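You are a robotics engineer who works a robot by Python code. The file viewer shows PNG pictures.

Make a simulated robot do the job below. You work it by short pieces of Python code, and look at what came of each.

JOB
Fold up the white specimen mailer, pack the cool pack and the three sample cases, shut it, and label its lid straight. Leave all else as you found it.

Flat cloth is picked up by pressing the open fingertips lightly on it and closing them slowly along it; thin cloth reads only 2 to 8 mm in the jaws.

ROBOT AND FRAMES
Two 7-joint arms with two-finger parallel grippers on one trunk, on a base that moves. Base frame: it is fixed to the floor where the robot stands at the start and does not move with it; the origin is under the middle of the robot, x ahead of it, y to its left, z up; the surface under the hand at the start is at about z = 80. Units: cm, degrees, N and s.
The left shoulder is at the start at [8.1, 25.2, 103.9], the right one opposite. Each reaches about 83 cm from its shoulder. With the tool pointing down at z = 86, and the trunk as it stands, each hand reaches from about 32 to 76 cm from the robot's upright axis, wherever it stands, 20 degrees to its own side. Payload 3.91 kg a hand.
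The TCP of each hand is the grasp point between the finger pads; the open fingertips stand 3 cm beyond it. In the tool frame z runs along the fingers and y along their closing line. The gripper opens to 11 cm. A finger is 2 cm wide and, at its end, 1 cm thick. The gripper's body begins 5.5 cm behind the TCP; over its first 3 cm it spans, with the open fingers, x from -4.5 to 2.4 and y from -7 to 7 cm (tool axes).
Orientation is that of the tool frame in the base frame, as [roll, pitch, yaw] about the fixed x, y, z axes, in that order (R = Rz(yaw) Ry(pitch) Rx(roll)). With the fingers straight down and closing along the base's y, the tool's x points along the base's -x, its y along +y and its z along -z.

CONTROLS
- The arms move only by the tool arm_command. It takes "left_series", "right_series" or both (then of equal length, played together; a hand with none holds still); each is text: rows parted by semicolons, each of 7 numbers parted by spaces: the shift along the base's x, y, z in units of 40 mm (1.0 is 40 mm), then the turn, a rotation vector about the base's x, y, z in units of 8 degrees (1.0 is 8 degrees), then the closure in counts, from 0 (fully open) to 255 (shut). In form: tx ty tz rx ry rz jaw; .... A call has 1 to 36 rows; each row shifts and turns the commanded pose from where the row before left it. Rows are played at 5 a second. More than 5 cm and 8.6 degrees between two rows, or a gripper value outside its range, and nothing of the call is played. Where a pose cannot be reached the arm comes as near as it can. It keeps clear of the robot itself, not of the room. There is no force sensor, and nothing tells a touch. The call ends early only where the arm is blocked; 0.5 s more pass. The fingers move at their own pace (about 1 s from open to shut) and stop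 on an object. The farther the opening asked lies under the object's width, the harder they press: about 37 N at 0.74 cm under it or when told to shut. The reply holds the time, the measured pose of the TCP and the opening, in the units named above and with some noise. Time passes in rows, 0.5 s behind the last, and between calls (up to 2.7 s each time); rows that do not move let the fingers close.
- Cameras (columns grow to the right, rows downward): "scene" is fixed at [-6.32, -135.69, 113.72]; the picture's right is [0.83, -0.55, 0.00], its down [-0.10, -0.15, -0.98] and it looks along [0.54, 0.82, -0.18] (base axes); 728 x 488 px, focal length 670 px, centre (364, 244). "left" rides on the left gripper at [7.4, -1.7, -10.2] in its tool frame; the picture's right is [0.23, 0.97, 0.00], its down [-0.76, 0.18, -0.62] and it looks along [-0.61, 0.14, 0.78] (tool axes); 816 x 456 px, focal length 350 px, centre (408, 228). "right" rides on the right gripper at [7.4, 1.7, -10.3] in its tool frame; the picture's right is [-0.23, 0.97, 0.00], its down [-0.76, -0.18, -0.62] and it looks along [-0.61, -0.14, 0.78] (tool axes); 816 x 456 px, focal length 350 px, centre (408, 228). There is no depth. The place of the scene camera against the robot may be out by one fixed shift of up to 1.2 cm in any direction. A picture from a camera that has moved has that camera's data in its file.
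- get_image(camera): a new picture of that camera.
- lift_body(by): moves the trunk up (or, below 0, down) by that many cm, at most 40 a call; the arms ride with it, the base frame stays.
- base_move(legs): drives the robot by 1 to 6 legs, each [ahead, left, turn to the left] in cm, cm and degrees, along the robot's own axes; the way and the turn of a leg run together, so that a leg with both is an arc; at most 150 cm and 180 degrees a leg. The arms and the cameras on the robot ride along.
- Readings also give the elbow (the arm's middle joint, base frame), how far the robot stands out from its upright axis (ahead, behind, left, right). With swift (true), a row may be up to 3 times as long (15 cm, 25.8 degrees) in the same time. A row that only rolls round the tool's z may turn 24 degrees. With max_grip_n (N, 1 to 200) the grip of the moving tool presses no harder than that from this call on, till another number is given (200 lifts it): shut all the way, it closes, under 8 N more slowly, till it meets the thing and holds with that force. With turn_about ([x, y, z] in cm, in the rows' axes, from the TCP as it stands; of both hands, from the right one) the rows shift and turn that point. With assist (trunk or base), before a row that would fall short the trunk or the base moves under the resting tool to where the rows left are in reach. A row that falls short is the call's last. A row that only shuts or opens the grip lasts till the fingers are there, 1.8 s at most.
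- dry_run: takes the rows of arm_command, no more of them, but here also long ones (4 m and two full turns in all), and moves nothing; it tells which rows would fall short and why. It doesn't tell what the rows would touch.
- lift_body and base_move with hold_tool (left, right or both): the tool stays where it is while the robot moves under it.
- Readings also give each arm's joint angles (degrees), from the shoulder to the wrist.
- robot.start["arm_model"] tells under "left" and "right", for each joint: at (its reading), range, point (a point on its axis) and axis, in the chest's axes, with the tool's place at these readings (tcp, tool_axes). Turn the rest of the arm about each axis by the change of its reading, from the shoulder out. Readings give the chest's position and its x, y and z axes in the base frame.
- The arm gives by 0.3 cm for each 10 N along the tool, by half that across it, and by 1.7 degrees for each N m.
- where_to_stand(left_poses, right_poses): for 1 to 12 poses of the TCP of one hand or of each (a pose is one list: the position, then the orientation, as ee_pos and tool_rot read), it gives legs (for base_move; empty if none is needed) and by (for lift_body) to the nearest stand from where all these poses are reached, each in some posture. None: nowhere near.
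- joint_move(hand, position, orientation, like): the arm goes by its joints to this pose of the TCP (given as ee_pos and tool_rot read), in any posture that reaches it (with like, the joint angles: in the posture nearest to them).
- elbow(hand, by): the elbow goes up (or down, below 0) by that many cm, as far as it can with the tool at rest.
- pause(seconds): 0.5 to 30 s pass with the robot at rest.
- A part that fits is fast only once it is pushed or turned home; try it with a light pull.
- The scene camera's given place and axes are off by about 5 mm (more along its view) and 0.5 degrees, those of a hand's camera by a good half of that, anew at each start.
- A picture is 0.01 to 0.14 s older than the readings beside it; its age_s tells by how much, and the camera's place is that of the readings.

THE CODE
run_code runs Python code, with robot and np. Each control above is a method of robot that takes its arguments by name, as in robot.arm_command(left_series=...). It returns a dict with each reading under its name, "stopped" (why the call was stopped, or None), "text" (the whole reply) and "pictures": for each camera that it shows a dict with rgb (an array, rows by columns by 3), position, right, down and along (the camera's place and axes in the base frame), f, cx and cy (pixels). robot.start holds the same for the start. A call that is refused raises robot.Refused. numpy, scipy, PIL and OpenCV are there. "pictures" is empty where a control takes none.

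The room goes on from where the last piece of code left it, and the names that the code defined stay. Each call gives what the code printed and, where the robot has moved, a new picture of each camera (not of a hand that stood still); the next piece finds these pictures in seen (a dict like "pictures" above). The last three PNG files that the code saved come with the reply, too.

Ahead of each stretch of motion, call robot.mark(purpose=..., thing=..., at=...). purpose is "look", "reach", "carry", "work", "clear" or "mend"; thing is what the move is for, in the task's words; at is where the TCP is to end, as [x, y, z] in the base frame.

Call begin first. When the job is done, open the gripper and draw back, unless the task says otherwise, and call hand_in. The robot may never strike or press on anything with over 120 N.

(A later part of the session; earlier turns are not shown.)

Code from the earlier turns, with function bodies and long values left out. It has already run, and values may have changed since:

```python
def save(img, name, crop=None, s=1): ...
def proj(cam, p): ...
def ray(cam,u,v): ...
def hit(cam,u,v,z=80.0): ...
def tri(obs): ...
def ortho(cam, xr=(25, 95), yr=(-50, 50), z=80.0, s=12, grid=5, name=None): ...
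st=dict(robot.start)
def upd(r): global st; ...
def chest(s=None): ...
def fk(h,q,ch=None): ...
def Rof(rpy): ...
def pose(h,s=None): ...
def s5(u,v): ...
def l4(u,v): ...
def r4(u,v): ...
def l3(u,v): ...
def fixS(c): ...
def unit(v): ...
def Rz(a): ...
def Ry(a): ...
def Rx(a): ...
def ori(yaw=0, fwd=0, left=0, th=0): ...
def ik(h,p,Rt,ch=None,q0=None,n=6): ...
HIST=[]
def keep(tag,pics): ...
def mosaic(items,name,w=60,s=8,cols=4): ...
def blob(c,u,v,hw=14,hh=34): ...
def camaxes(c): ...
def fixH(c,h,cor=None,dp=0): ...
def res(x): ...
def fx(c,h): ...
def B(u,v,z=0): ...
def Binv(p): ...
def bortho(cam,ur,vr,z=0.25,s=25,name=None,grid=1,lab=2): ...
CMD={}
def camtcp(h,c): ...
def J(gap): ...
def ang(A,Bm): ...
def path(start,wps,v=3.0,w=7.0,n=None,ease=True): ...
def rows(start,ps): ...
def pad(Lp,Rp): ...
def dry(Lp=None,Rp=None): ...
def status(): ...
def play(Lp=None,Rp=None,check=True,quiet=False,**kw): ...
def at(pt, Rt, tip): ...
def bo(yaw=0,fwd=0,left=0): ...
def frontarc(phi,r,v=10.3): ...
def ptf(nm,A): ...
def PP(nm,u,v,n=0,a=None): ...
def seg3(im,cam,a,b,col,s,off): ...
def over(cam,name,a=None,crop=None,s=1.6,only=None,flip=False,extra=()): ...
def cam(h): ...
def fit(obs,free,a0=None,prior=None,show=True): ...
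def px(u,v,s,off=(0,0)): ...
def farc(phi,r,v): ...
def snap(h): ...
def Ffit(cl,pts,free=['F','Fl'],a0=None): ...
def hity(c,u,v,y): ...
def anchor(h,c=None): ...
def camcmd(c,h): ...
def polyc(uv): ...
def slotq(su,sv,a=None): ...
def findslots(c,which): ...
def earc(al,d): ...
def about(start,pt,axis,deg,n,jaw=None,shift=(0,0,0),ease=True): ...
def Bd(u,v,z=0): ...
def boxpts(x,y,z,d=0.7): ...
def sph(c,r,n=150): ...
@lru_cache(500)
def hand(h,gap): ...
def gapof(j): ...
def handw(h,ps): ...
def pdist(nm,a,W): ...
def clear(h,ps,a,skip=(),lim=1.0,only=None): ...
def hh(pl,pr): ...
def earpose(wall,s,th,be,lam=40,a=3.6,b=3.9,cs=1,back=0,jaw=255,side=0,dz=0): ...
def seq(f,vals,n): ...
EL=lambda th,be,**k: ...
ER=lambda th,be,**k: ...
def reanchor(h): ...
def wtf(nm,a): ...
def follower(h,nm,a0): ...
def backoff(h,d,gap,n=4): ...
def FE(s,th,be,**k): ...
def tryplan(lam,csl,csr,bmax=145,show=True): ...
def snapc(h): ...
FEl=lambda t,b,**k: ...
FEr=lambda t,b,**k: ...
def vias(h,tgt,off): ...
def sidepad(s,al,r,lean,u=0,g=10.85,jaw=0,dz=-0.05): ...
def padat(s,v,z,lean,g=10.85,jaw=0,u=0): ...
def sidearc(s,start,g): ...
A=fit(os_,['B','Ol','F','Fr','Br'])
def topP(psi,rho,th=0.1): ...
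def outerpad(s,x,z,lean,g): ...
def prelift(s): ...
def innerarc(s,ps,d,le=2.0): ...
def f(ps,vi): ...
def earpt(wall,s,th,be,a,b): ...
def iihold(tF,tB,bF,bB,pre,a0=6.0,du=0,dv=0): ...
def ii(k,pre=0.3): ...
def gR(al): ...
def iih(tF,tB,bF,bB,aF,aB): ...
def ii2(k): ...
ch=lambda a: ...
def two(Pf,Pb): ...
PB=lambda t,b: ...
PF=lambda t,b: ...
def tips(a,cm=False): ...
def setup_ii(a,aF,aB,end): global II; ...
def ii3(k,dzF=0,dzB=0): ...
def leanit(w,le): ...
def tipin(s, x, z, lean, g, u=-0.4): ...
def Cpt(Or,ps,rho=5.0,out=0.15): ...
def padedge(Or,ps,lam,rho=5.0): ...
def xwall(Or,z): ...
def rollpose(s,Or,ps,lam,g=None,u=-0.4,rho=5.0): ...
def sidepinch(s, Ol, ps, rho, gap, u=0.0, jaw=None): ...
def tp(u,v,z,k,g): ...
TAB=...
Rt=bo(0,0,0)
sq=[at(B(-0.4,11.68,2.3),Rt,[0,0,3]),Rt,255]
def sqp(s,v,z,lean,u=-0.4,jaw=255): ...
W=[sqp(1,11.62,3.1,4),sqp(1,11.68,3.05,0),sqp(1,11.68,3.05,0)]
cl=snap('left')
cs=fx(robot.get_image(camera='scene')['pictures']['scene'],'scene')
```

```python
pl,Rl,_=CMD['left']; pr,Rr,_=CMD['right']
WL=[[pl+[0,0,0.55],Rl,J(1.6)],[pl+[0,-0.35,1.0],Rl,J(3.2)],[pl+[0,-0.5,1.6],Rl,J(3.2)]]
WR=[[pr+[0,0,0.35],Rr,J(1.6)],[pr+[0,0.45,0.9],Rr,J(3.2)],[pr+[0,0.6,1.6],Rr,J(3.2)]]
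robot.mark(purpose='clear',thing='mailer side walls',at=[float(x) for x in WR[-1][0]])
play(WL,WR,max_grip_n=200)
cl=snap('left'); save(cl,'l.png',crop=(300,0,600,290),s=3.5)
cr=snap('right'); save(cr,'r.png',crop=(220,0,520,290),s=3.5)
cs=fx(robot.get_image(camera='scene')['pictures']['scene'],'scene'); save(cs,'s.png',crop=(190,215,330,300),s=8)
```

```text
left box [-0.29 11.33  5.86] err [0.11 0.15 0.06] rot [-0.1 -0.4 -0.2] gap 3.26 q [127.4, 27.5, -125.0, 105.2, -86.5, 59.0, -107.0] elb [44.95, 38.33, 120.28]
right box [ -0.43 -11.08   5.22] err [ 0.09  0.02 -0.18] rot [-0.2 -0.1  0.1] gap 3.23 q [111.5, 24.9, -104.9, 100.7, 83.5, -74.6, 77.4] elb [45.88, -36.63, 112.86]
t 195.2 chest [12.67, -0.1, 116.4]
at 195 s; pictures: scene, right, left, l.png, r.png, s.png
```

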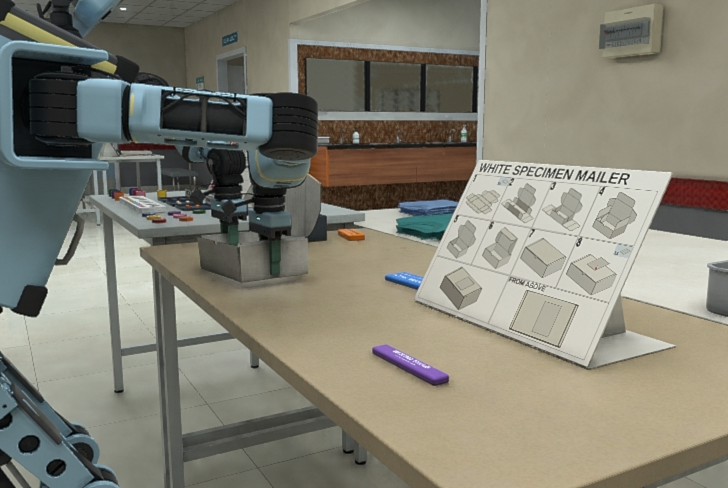

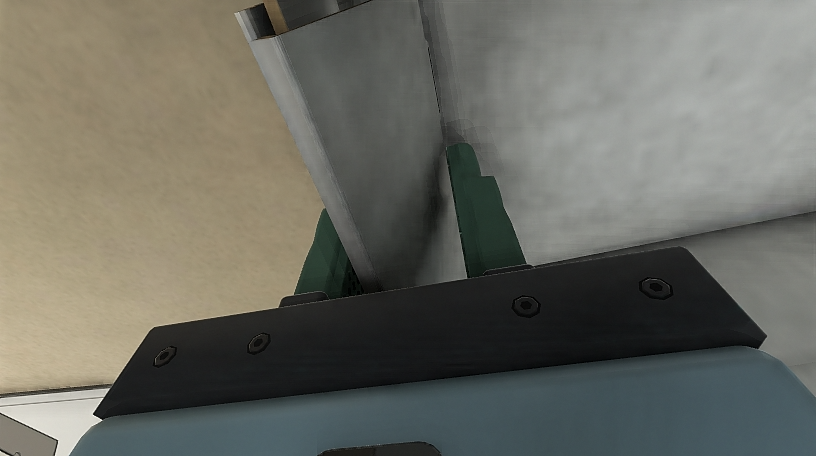

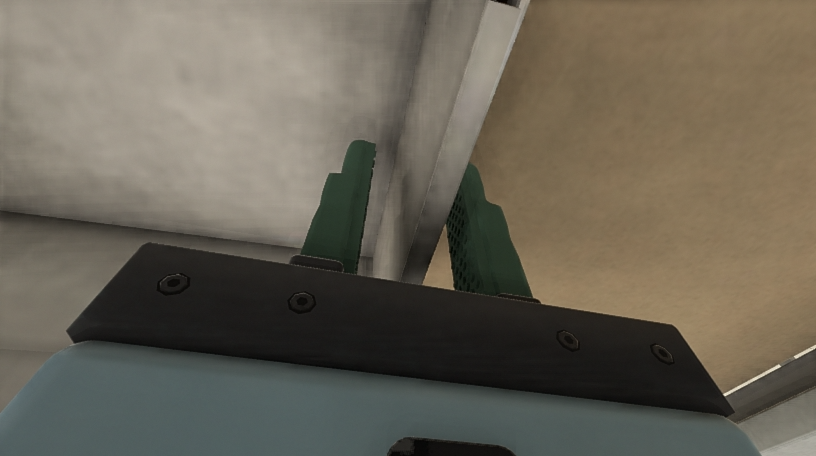

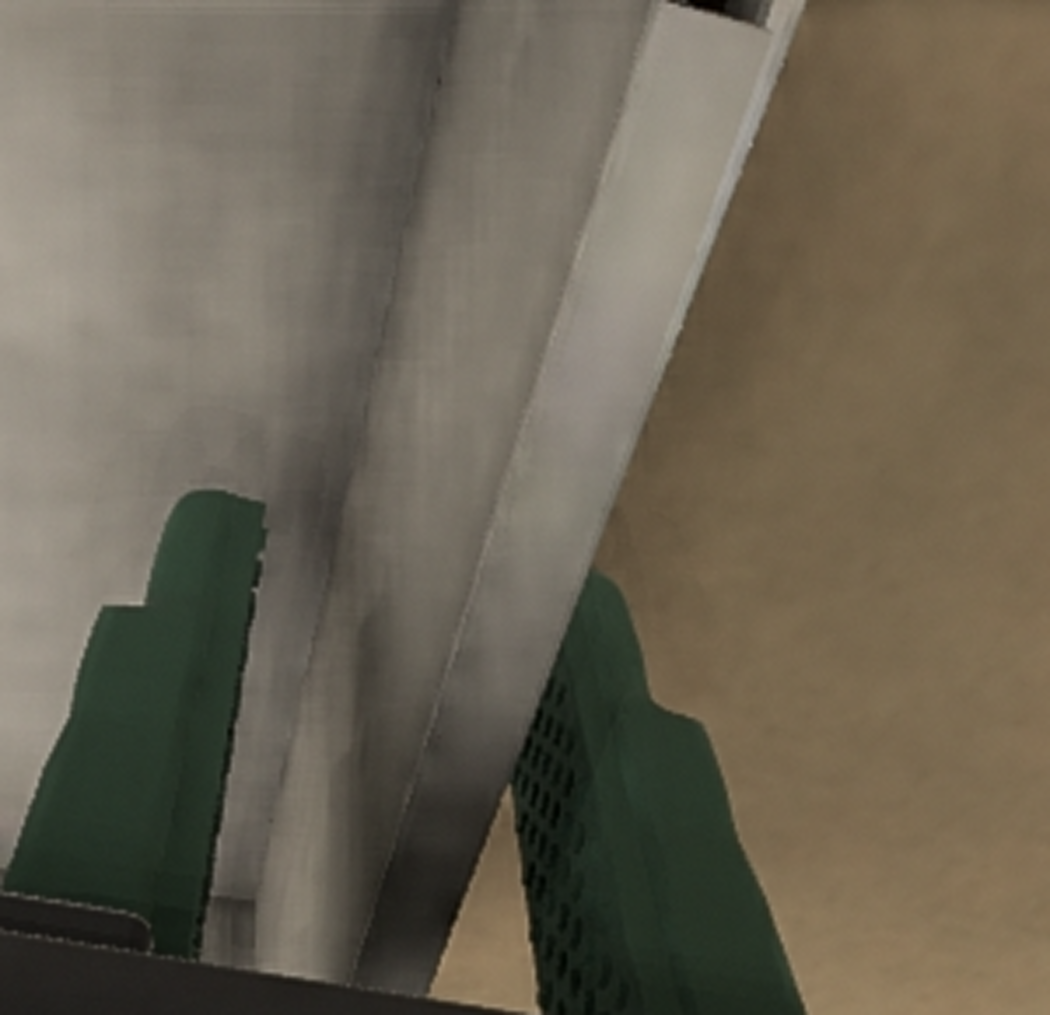

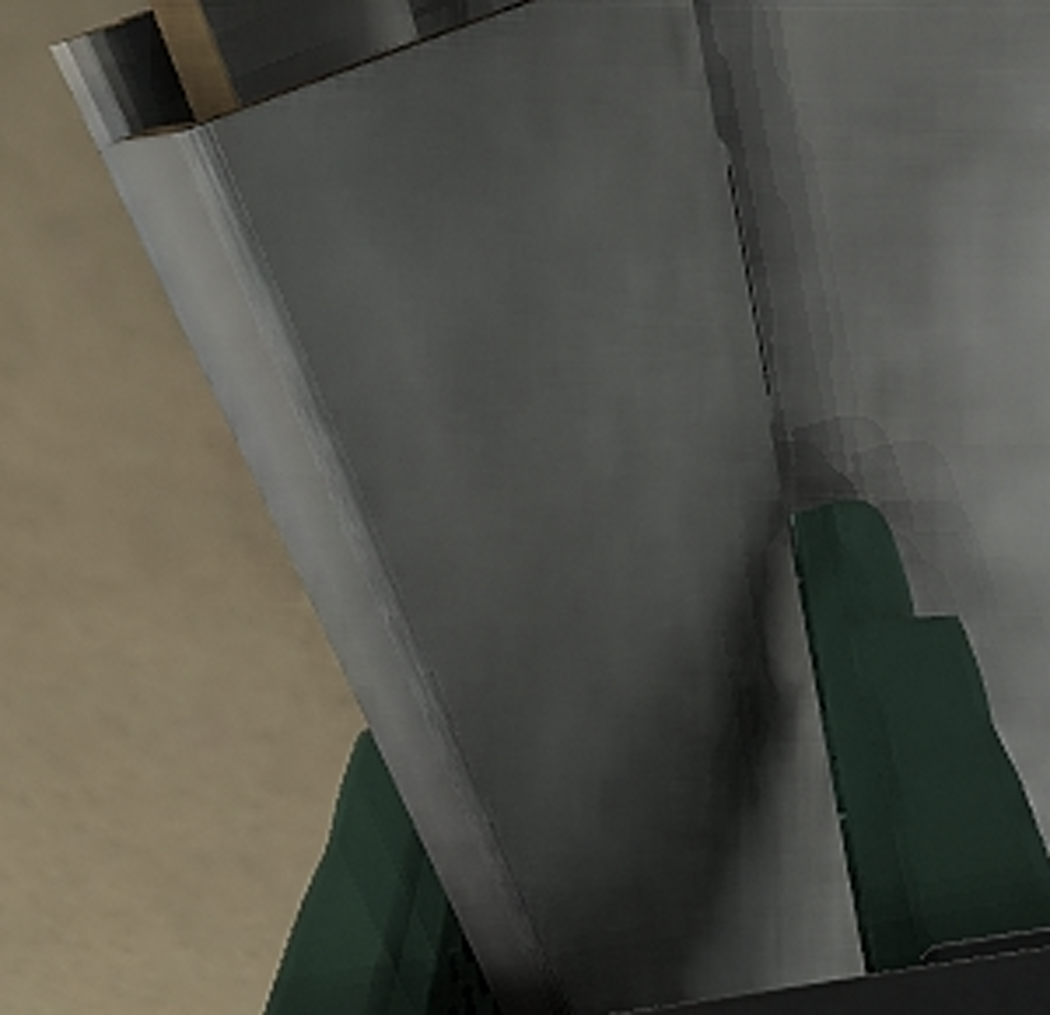

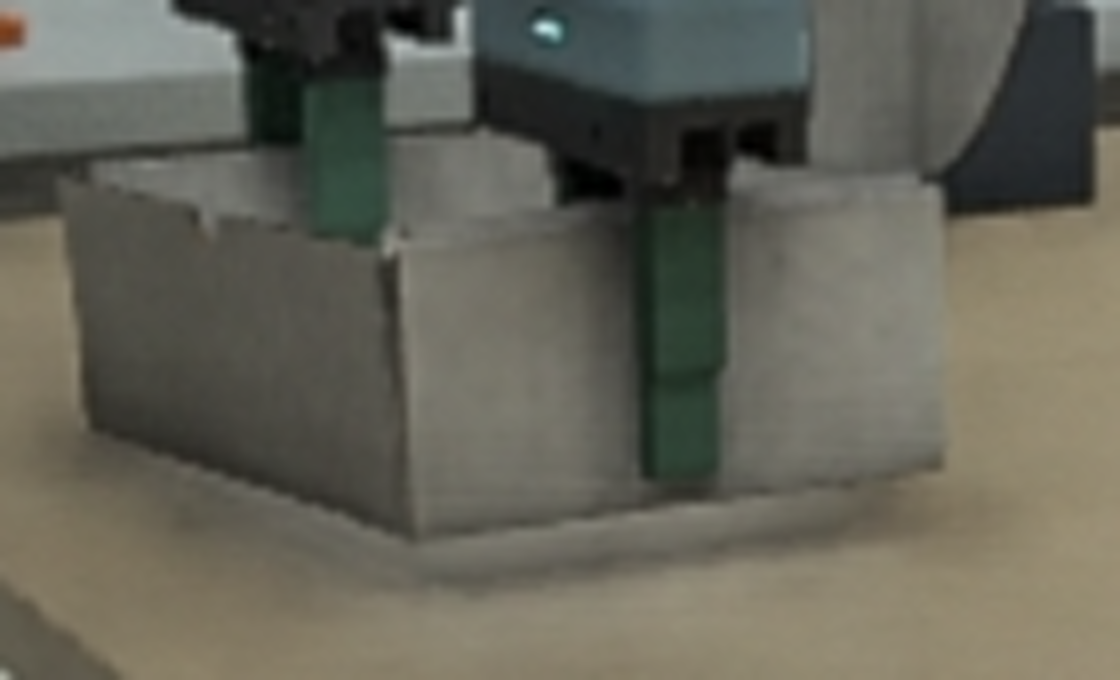

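```python
A.update(F=84,B=85,Or=90,Sr=65,Ir=115,Ol=90,Sl=90,Il=90)
Rsq=sqp(-1,11.72,3.6,0,u=0.2)
def presspose(u,x,z,yaw,fwd,lean,s=-1):
    Rt=bo(yaw,fwd,s*lean)
    c=np.array([[sx*1.0,sy*0.75,3] for sx in(-1,1) for sy in(-1,1)])@Rt.T; lo=c[np.argsort(c[:,2])[:2]].mean(0)
    return [B(u,s*(12.05-x),z)-lo,Rt,255]
res=[]
for u in(-5.5,-4.5,-3.5,0,4.5,5.5):
  for yaw in(0,45,90):
    for fwd in(-15,0,15,30):
      for lean in(40,50,60):
        w=presspose(u,0.9,7.8,yaw,fwd,lean)
        c=clear('left',w,A,lim=3,skip=('Or','Sr','Ir','Fr','Br','table','base'))
        res.append((min([hh(w,Rsq)]+[k[2] for k in c]),hh(w,Rsq),u,yaw,fwd,lean,c))
res.sort(key=lambda r:-r[0])
for r_ in res[:14]: print(r_)
print(clear('right',Rsq,A,lim=2,skip=('Or','Sr','Ir','Fr','Br')))
```

```text
(1.5, 1.7, -4.5, 90, 30, 50, [('f+', 'F', 1.6), ('body', 'F', 1.5)])
(1.1, 1.6, -5.5, 90, 30, 50, [('f+', 'F', 1.1), ('f-', 'F', 2.4), ('body', 'F', 2.0)])
(1.1, 1.1, -3.5, 90, 30, 50, [('f+', 'F', 2.4), ('body', 'F', 1.1)])
(0.9, 1.5, -5.5, 90, 15, 60, [('f+', 'F', 1.5), ('f-', 'F', 2.7), ('body', 'F', 0.9)])
(0.7, 0.7, -5.5, 90, 0, 60, [('f+', 'F', 1.9), ('f-', 'F', 2.9), ('body', 'F', 1.5)])
(0.7, 1.3, -4.5, 90, 15, 60, [('f+', 'F', 2.1), ('body', 'F', 0.7)])
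(0.6, 0.6, -3.5, 0, 15, 60, [('body', 'F', 1.1)])
(0.6, 1.0, -3.5, 90, 15, 60, [('f+', 'F', 3.0), ('body', 'F', 0.6)])
(0.5, 0.5, -5.5, 90, 15, 50, [('f+', 'F', 1.8), ('f-', 'F', 2.8), ('body', 'F', 2.4)])
(0.5, 3.2, -5.5, 90, 30, 60, [('f+', 'F', 0.8), ('f-', 'F', 2.1), ('body', 'F', 0.5)])
(0.5, 1.0, -4.5, 45, 15, 60, [('f+', 'F', 2.4), ('body', 'F', 0.5)])
(0.4, 0.4, -5.5, 0, 15, 50, [('f+', 'F', 1.8), ('f-', 'F', 1.9), ('body', 'F', 1.6)])
(0.4, 0.4, -5.5, 45, 15, 50, [('f+', 'F', 2.0), ('f-', 'F', 2.8), ('body', 'F', 1.2)])
(0.4, 0.4, -5.5, 45, 30, 40, [('f+', 'F', 1.7), ('f-', 'F', 2.6), ('body', 'F', 1.7)])
[]
at 195 s; pictures: none, as the robot has not moved
```

```python
def rp(u,v,z,fwd,jaw):
    Rt=bo(0,fwd,0); return [at(B(u,v,z),Rt,[0,0,3]),Rt,jaw]
WR=[rp(-0.4,-11.15,1.5,0,J(3.2)),rp(-0.3,-11.15,1.4,3,J(3.2)),rp(0.0,-11.15,1.7,10,J(3.2)),rp(0.4,-11.15,2.2,17,J(3.2)),rp(0.9,-11.15,2.7,24,J(3.2)),rp(1.3,-11.15,3.1,30,J(3.2)),rp(1.5,-11.2,3.2,32,J(3.2))]
WL=[sqp(1,11.3,2.8,0,jaw=J(2.8)),sqp(1,11.62,2.8,0,jaw=J(1.2))]+[sqp(1,11.66,2.8,0,jaw=255)]+[sqp(1,11.66,2.5,0,jaw=255)]*4
fin=rp(1.5,-11.7,1.1,32,255)
print(clear('right',fin,A,lim=2.5,skip=('Or','Ir','Fr','Br')),hh(WL[-1],fin),dry(WL,WR+[fin]))
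robot.mark(purpose='mend',thing='mailer right inner wall',at=[float(x) for x in fin[0]])
play(WL,WR,max_grip_n=14)
cr=snap('right'); over(cr,'r.png',s=1.5)
cs=fx(robot.get_image(camera='scene')['pictures']['scene'],'scene'); over(cs,'s.png',crop=(180,195,340,305),s=7)
```

```text
[('f+', 'base', 0.4), ('f+', 'Sr', 0.0), ('f+', 'table', 0.6), ('f-', 'base', 0.4), ('f-', 'Sr', 0.0), ('f-', 'table', 0.6), ('body', 'Sr', 0.1), ('cam', 'F', 2.2)] 12.3 every row is in reach
left box [-0.29 11.7   5.48] err [ 0.11  0.04 -0.02] rot [-0.1 -0.4  0.2] gap 0.95 q [126.5, 28.0, -125.4, 104.8, -87.1, 58.5, -107.1] elb [44.71, 38.73, 120.39]
right box [  0.15 -11.38   5.75] err [ 0.24 -0.18  0.01] rot [0.5 0.2 0.2] gap 3.2 q [112.0, 26.5, -113.2, 118.3, 42.6, -75.2, 105.2] elb [45.33, -37.88, 113.33]
t 197.1 chest [12.65, 0.04, 116.68]
at 197 s; pictures: scene, right, left, r.png, s.png
```

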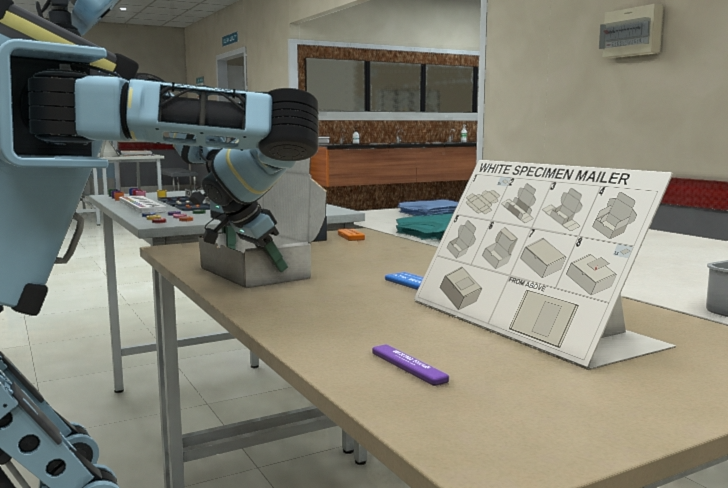

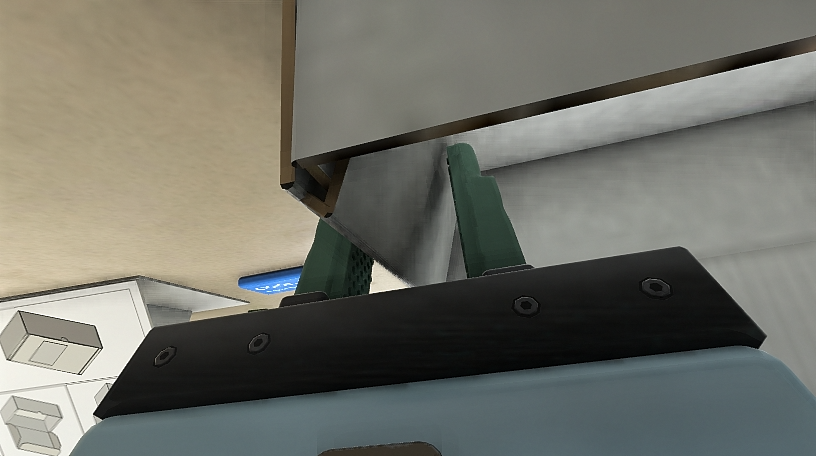

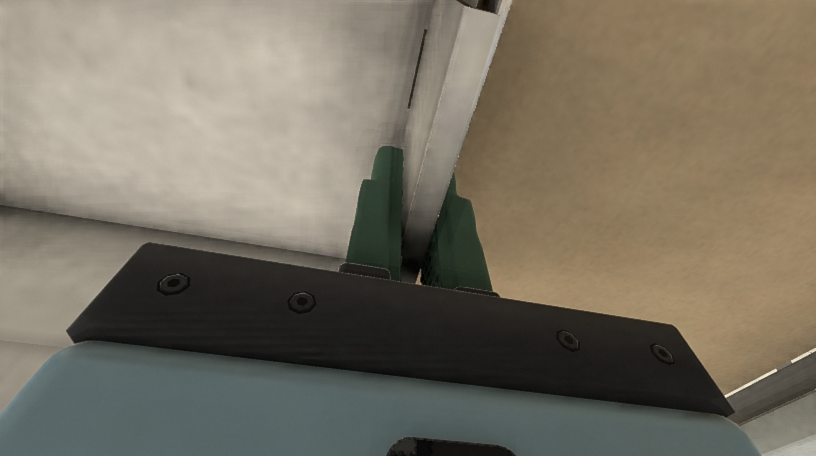

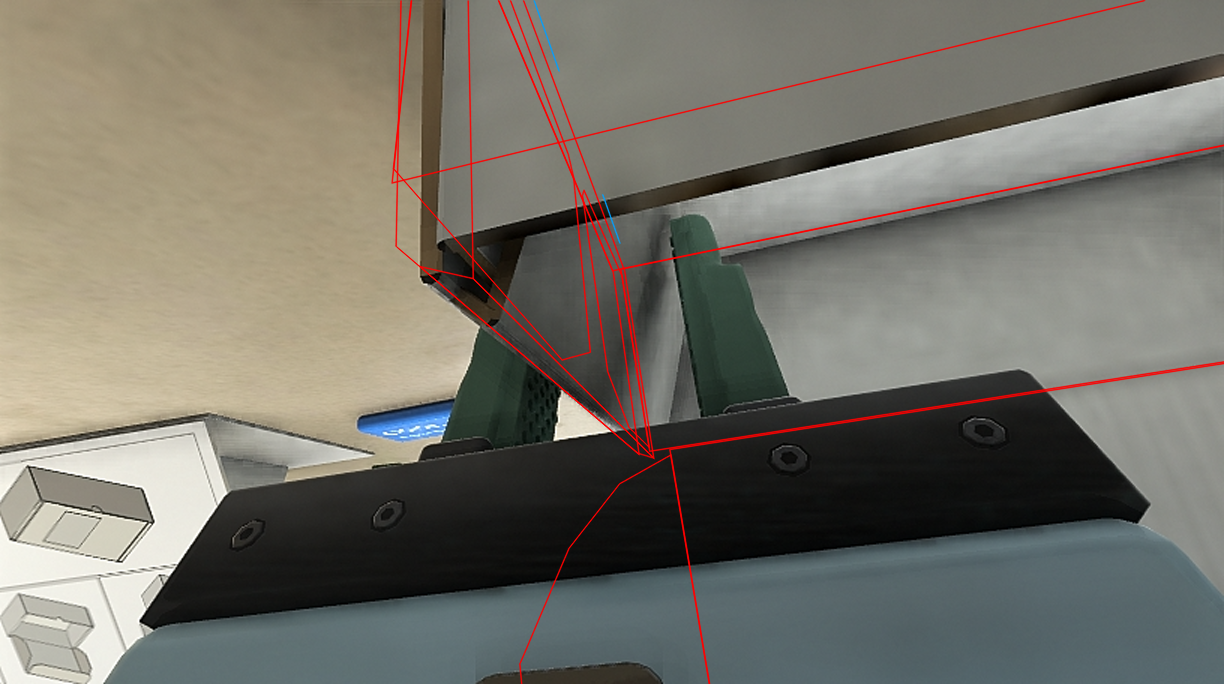

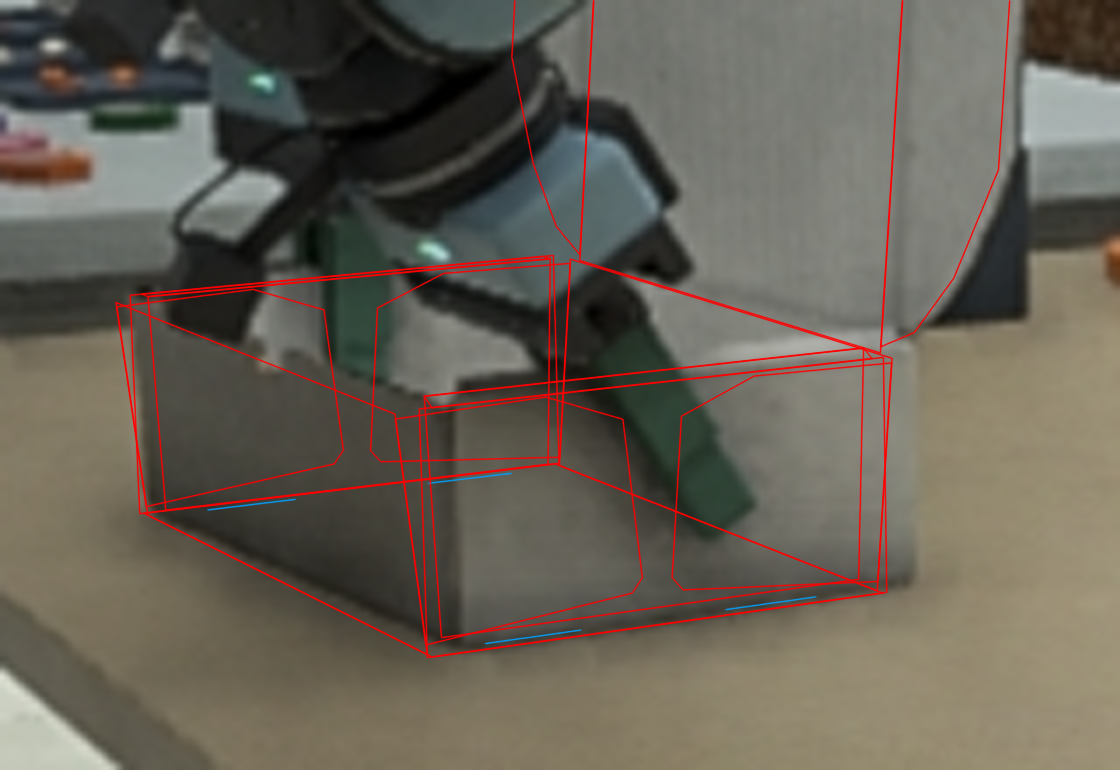

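```python
WR=[rp(1.6,-11.4,3.0,32,J(2.2)),rp(1.6,-11.6,2.9,32,J(1.2)),rp(1.6,-11.6,2.8,32,255),rp(1.6,-11.6,2.7,32,255)]
robot.mark(purpose='work',thing='mailer right inner wall',at=[float(x) for x in fin[0]])
play(None,WR,max_grip_n=8)
cr=snap('right'); save(cr,'a.png',crop=(240,90,520,300),s=3.5)
play(None,[rp(1.6,-11.6,z,32,255) for z in(2.3,1.9,1.6,1.3)])
cr=snap('right'); save(cr,'r.png',crop=(240,90,520,300),s=3.5)
cs=fx(robot.get_image(camera='scene')['pictures']['scene'],'scene'); save(cs,'s.png',crop=(180,195,340,305),s=7)
```

```text
left box [-0.3  11.66  5.49] err [ 0.1  -0.   -0.01] rot [-0.1 -0.4  0.2] gap 0.93 q [126.5, 28.0, -125.4, 104.8, -87.1, 58.4, -107.0] elb [44.93, 38.36, 120.17]
right box [  0.2  -11.62   5.19] err [ 0.19 -0.02 -0.05] rot [ 0.3 -0.   0.2] gap 1.52 q [111.4, 27.0, -113.6, 117.9, 41.8, -74.6, 104.8] elb [45.16, -38.03, 112.37]
t 198.4 chest [12.66, 0.04, 116.67]
left box [-0.34 11.9   5.58] err [0.06 0.24 0.08] rot [-0.1 -0.4  0.4] gap 0.93 q [126.4, 28.1, -125.4, 104.9, -87.1, 58.4, -106.9] elb [44.95, 38.41, 120.34]
right box [  0.22 -11.63   4.39] err [ 0.21 -0.03  0.55] rot [0.2 0.7 0.2] gap 0.9 q [110.4, 26.7, -113.6, 116.9, 41.7, -74.3, 104.2] elb [45.4, -37.93, 112.21]
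t 200.2 chest [12.67, -0.05, 116.56]
at 200 s; pictures: scene, right, a.png, r.png, s.png
```

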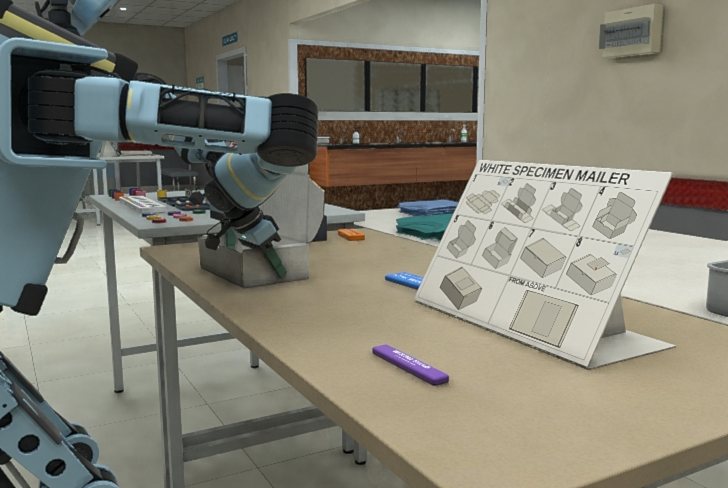

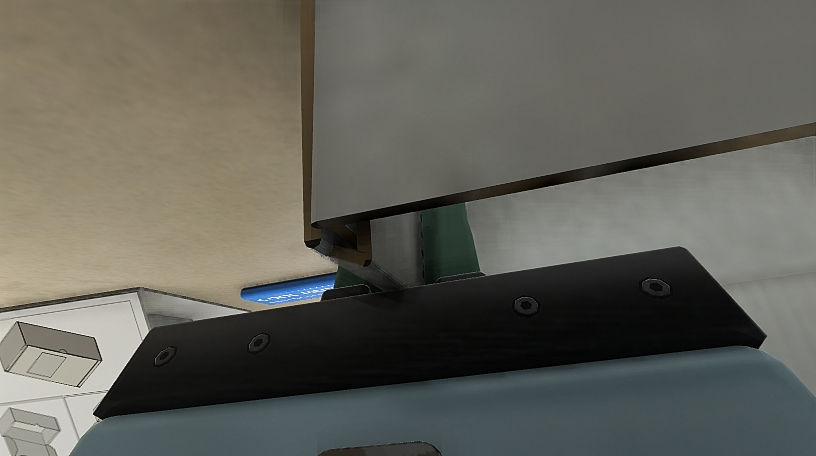

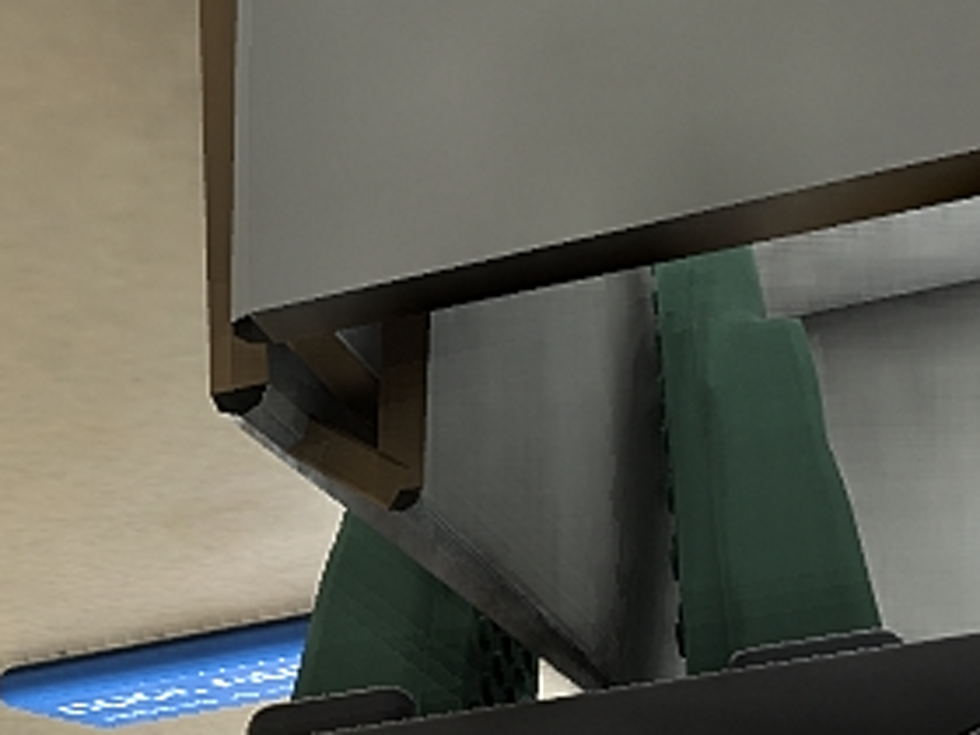

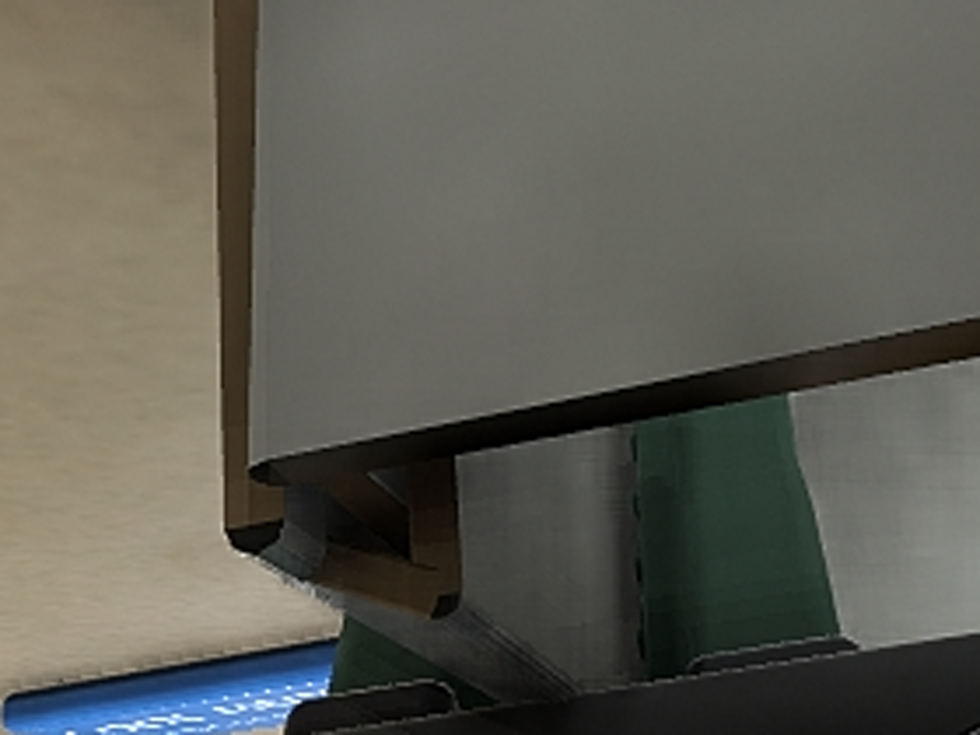

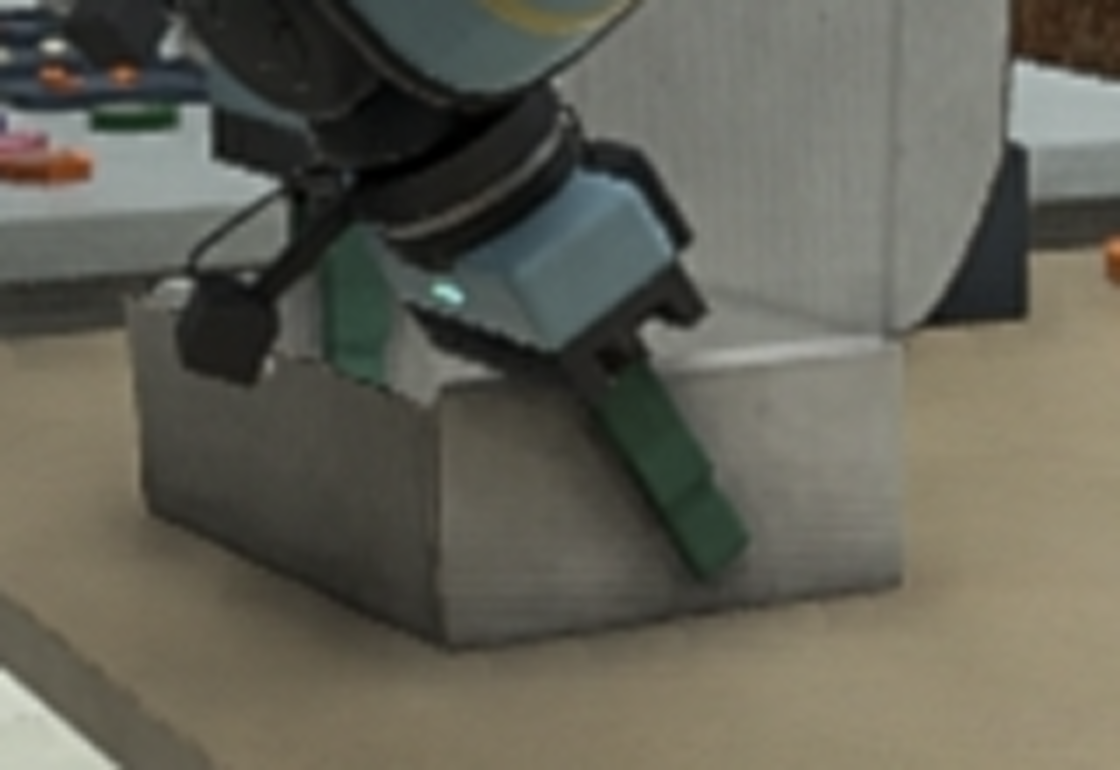

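```python
play(None,[rp(1.6,-11.6,z,32,255) for z in(1.0,0.75)])
cr=snap('right'); save(cr,'r.png',crop=(240,120,520,320),s=3.5)
```

```text
left box [-0.37 11.91  5.58] err [0.03 0.25 0.08] rot [-0.1 -0.4  0.4] gap 0.93 q [126.4, 28.1, -125.4, 104.9, -87.2, 58.4, -106.8] elb [44.95, 38.41, 120.34]
right box [  0.23 -11.68   4.27] err [ 0.22 -0.08  0.98] rot [ 0.   1.1 -0. ] gap 1.03 q [110.0, 26.7, -113.4, 116.5, 41.9, -74.3, 104.1] elb [45.21, -37.75, 112.09]
t 201.1 chest [12.66, -0.03, 116.56]
at 201 s; pictures: scene, r.png
```

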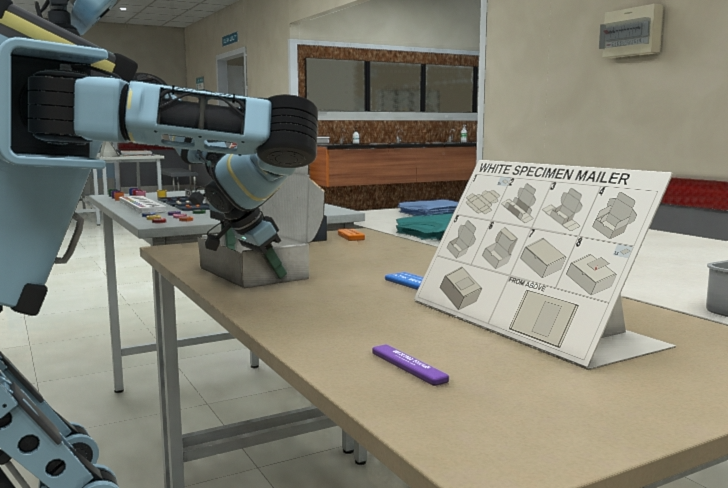

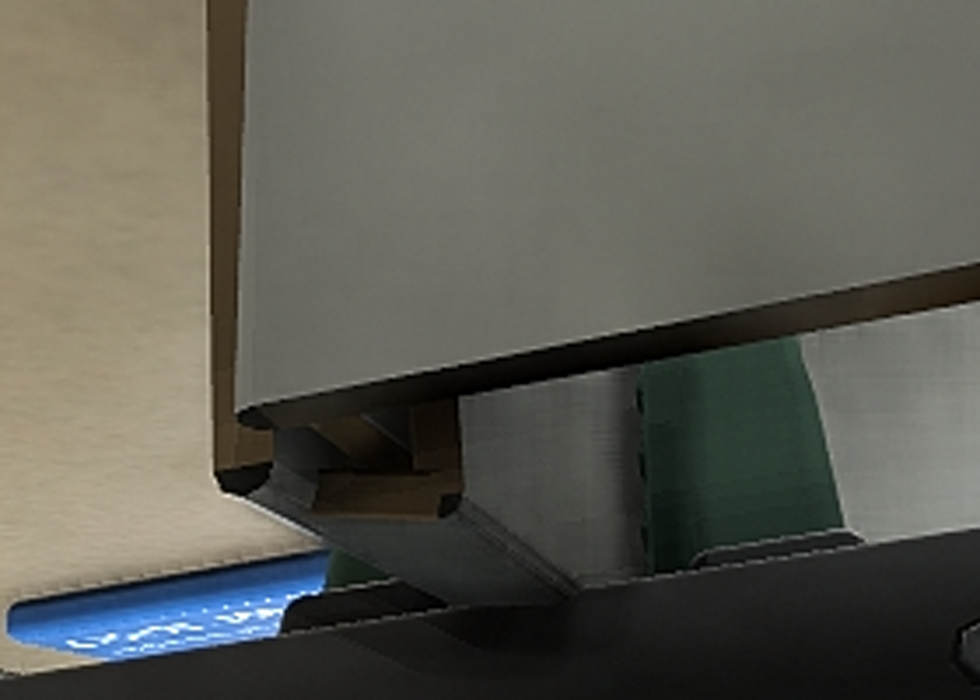

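```python
play(None,[rp(1.6,-11.6,z,32,255) for z in(0.5,0.35)])
cr=snap('right'); save(cr,'a.png',crop=(240,120,520,320),s=3.5)
play(None,[rp(1.6,-11.6,0.35,32,J(3.4)),rp(1.6,-11.6,0.8,32,J(3.4)),rp(1.4,-11.55,1.9,32,J(3.4)),rp(0.9,-11.4,3.0,32,J(3.4))],max_grip_n=200)
cr=snap('right'); save(cr,'r.png',crop=(240,60,520,290),s=3.5)
cs=fx(robot.get_image(camera='scene')['pictures']['scene'],'scene'); save(cs,'s.png',crop=(180,195,340,305),s=7)
```

```text
left box [-0.39 11.92  5.6 ] err [0.01 0.26 0.1 ] rot [-0.  -0.4  0.5] gap 0.93 q [126.5, 28.1, -125.4, 104.9, -87.1, 58.5, -106.9] elb [44.91, 38.61, 120.35]
right box [  0.27 -11.6    4.15] err [ 0.26 -0.    1.26] rot [0.1 1.3 0.1] gap 1.02 q [110.7, 26.4, -114.2, 116.3, 42.5, -73.5, 104.3] elb [45.36, -37.82, 112.38]
t 201.8 chest [12.62, -0.05, 116.51]
left box [-0.35 11.79  5.52] err [0.05 0.13 0.02] rot [-0.1 -0.4 -0.1] gap 0.93 q [126.7, 28.1, -125.3, 105.0, -87.1, 58.6, -107.2] elb [45.06, 38.58, 120.38]
right box [ -0.44 -11.46   5.38] err [ 0.25 -0.06 -0.16] rot [0.  0.4 0.1] gap 3.38 q [111.5, 26.7, -113.1, 119.1, 42.3, -76.2, 105.4] elb [45.08, -37.69, 113.01]
t 203.3 chest [12.65, -0.02, 116.55]
at 203 s; pictures: scene, right, a.png, r.png, s.png
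```

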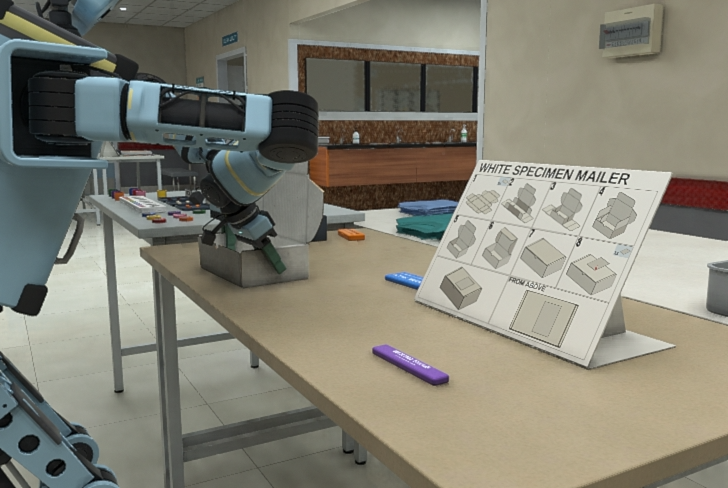

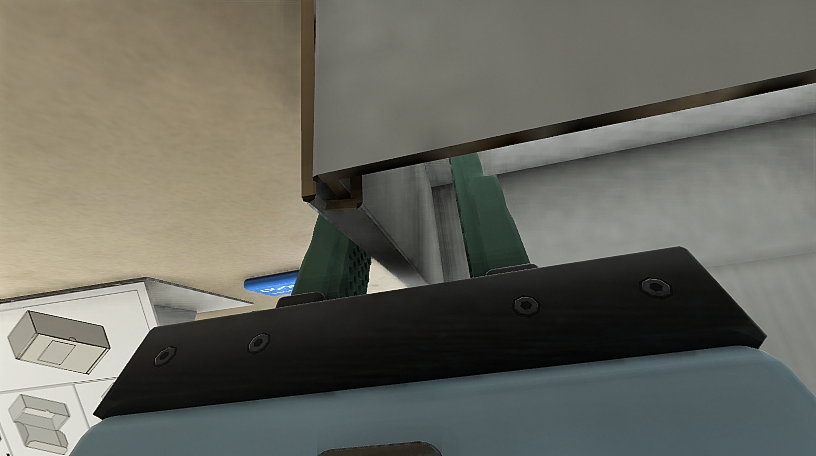

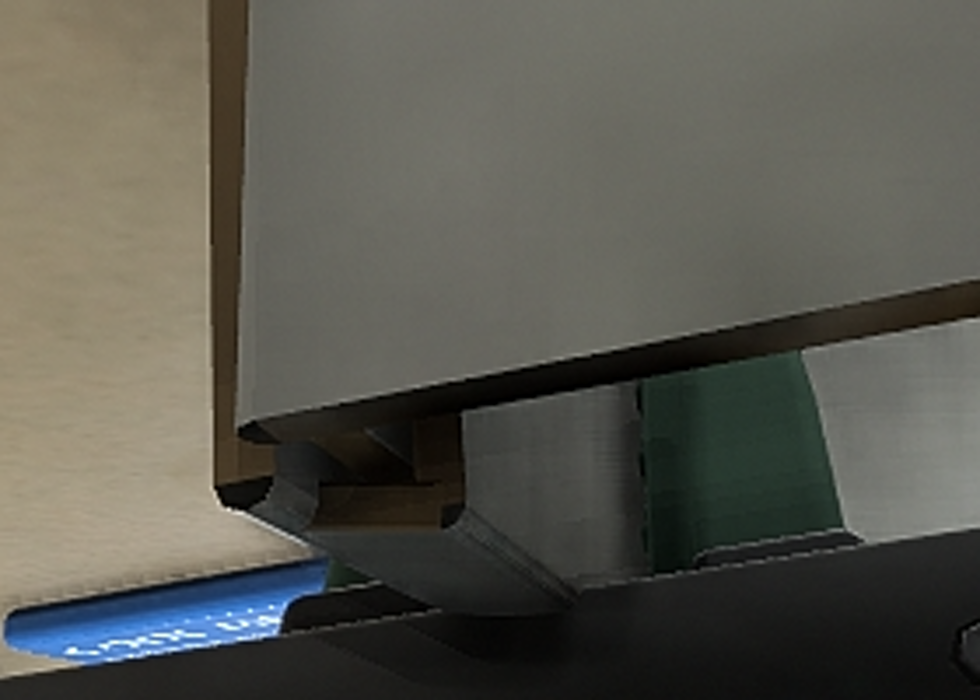

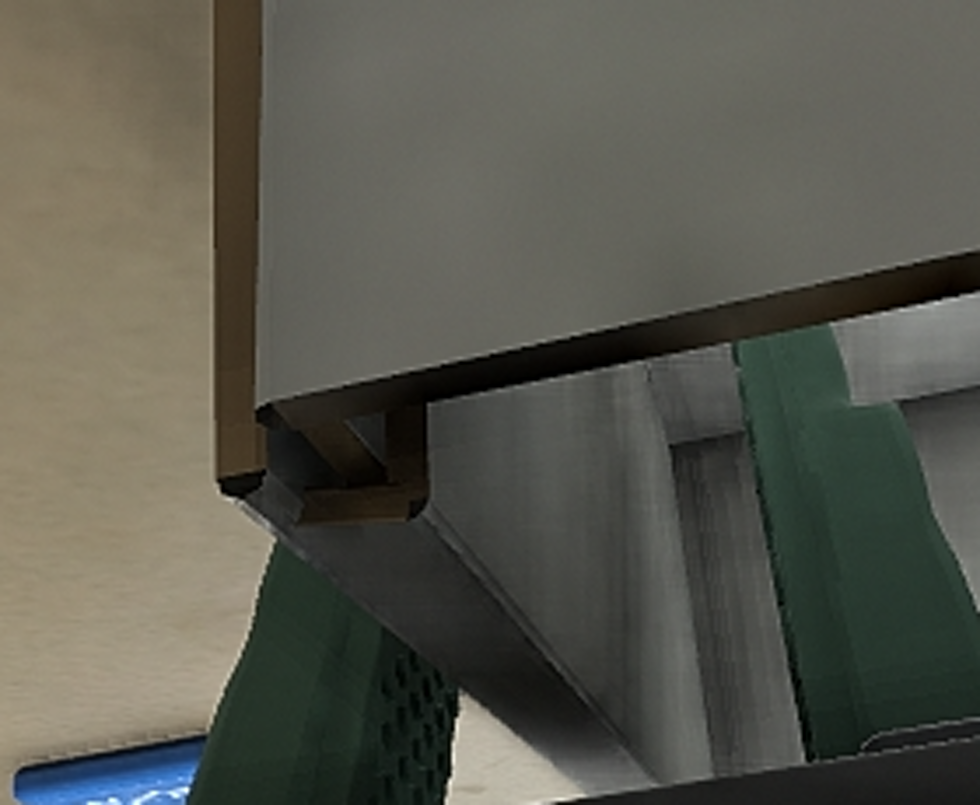

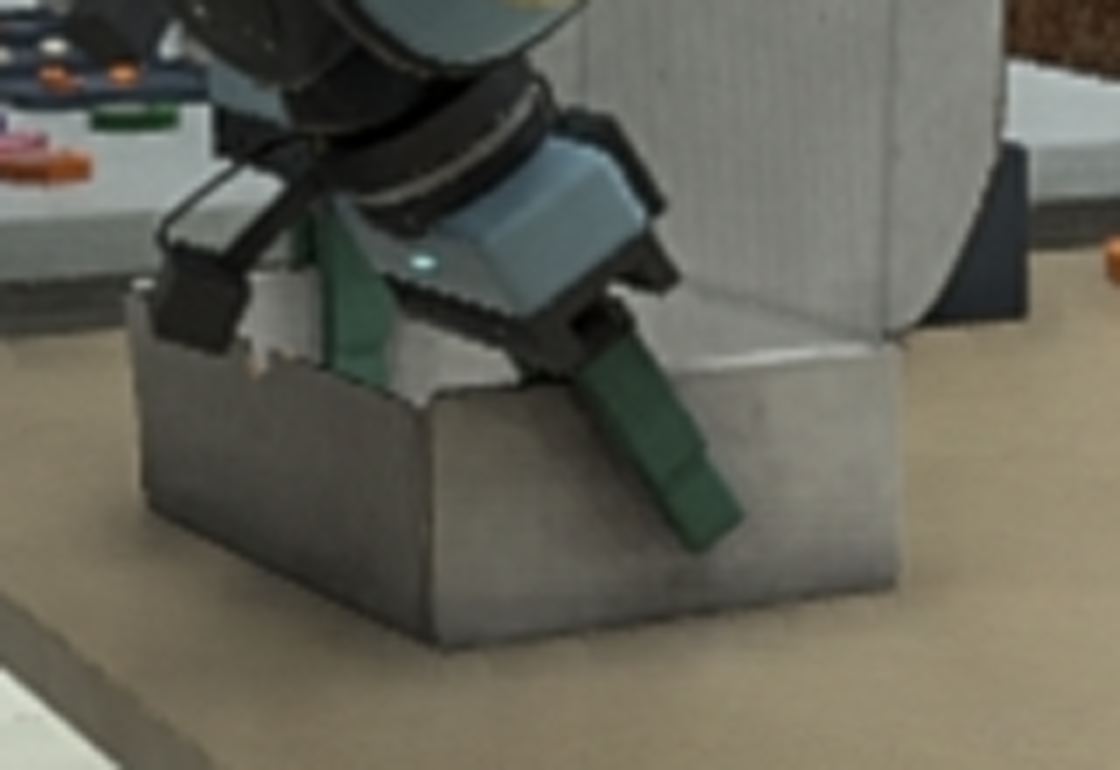

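```python
A.update(F=88,B=88,Or=90,Sr=90,Ir=90)
print([(i,h[0],list(h[1].keys())) for i,h in enumerate(HIST)])
cs=fx(robot.get_image(camera='scene')['pictures']['scene'],'scene')
save(cs,'s.png',crop=(290,190,470,400),s=5)
sp=robot.start['pictures']
print(sp.keys())
im=np.vstack([sp['left']['rgb'],sp['right']['rgb']]); save(im,'a.png',s=1.3)
```

```text
[(0, 'start', ['scene', 'right', 'left']), (1, 'up', ['scene', 'right', 'left']), (2, 'near', ['scene', 'right', 'left']), (3, 'f50', ['scene', 'right', 'left']), (4, 'f95', ['scene', 'right', 'left']), (5, 'f70', ['scene', 'right', 'left']), (6, 'f78', ['scene', 'right', 'left']), (7, 'ffree', ['scene', 'right', 'left']), (8, 'adv', ['scene', 'right', 'left']), (9, 'b82', ['scene', 'right', 'left']), (10, 'bfree', ['scene', 'right', 'left']), (11, 'b80', ['scene', 'right', 'left']), (12, 'b126', ['scene', 'right', 'left']), (13, 'bears', ['scene', 'right', 'left']), (14, 'fpinch', ['scene', 'right', 'left']), (15, 'fears', ['scene', 'right', 'left']), (16, 'sidefail', ['scene', 'right', 'left']), (17, 'sl9', ['scene', 'right', 'left']), (18, 'sl97', ['scene', 'right', 'left']), (19, 'swap', ['scene', 'right', 'left']), (20, 'rfail', ['scene', 'right', 'left'])]
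dict_keys(['scene', 'right', 'left'])
at 203 s; pictures: s.png, a.png
```

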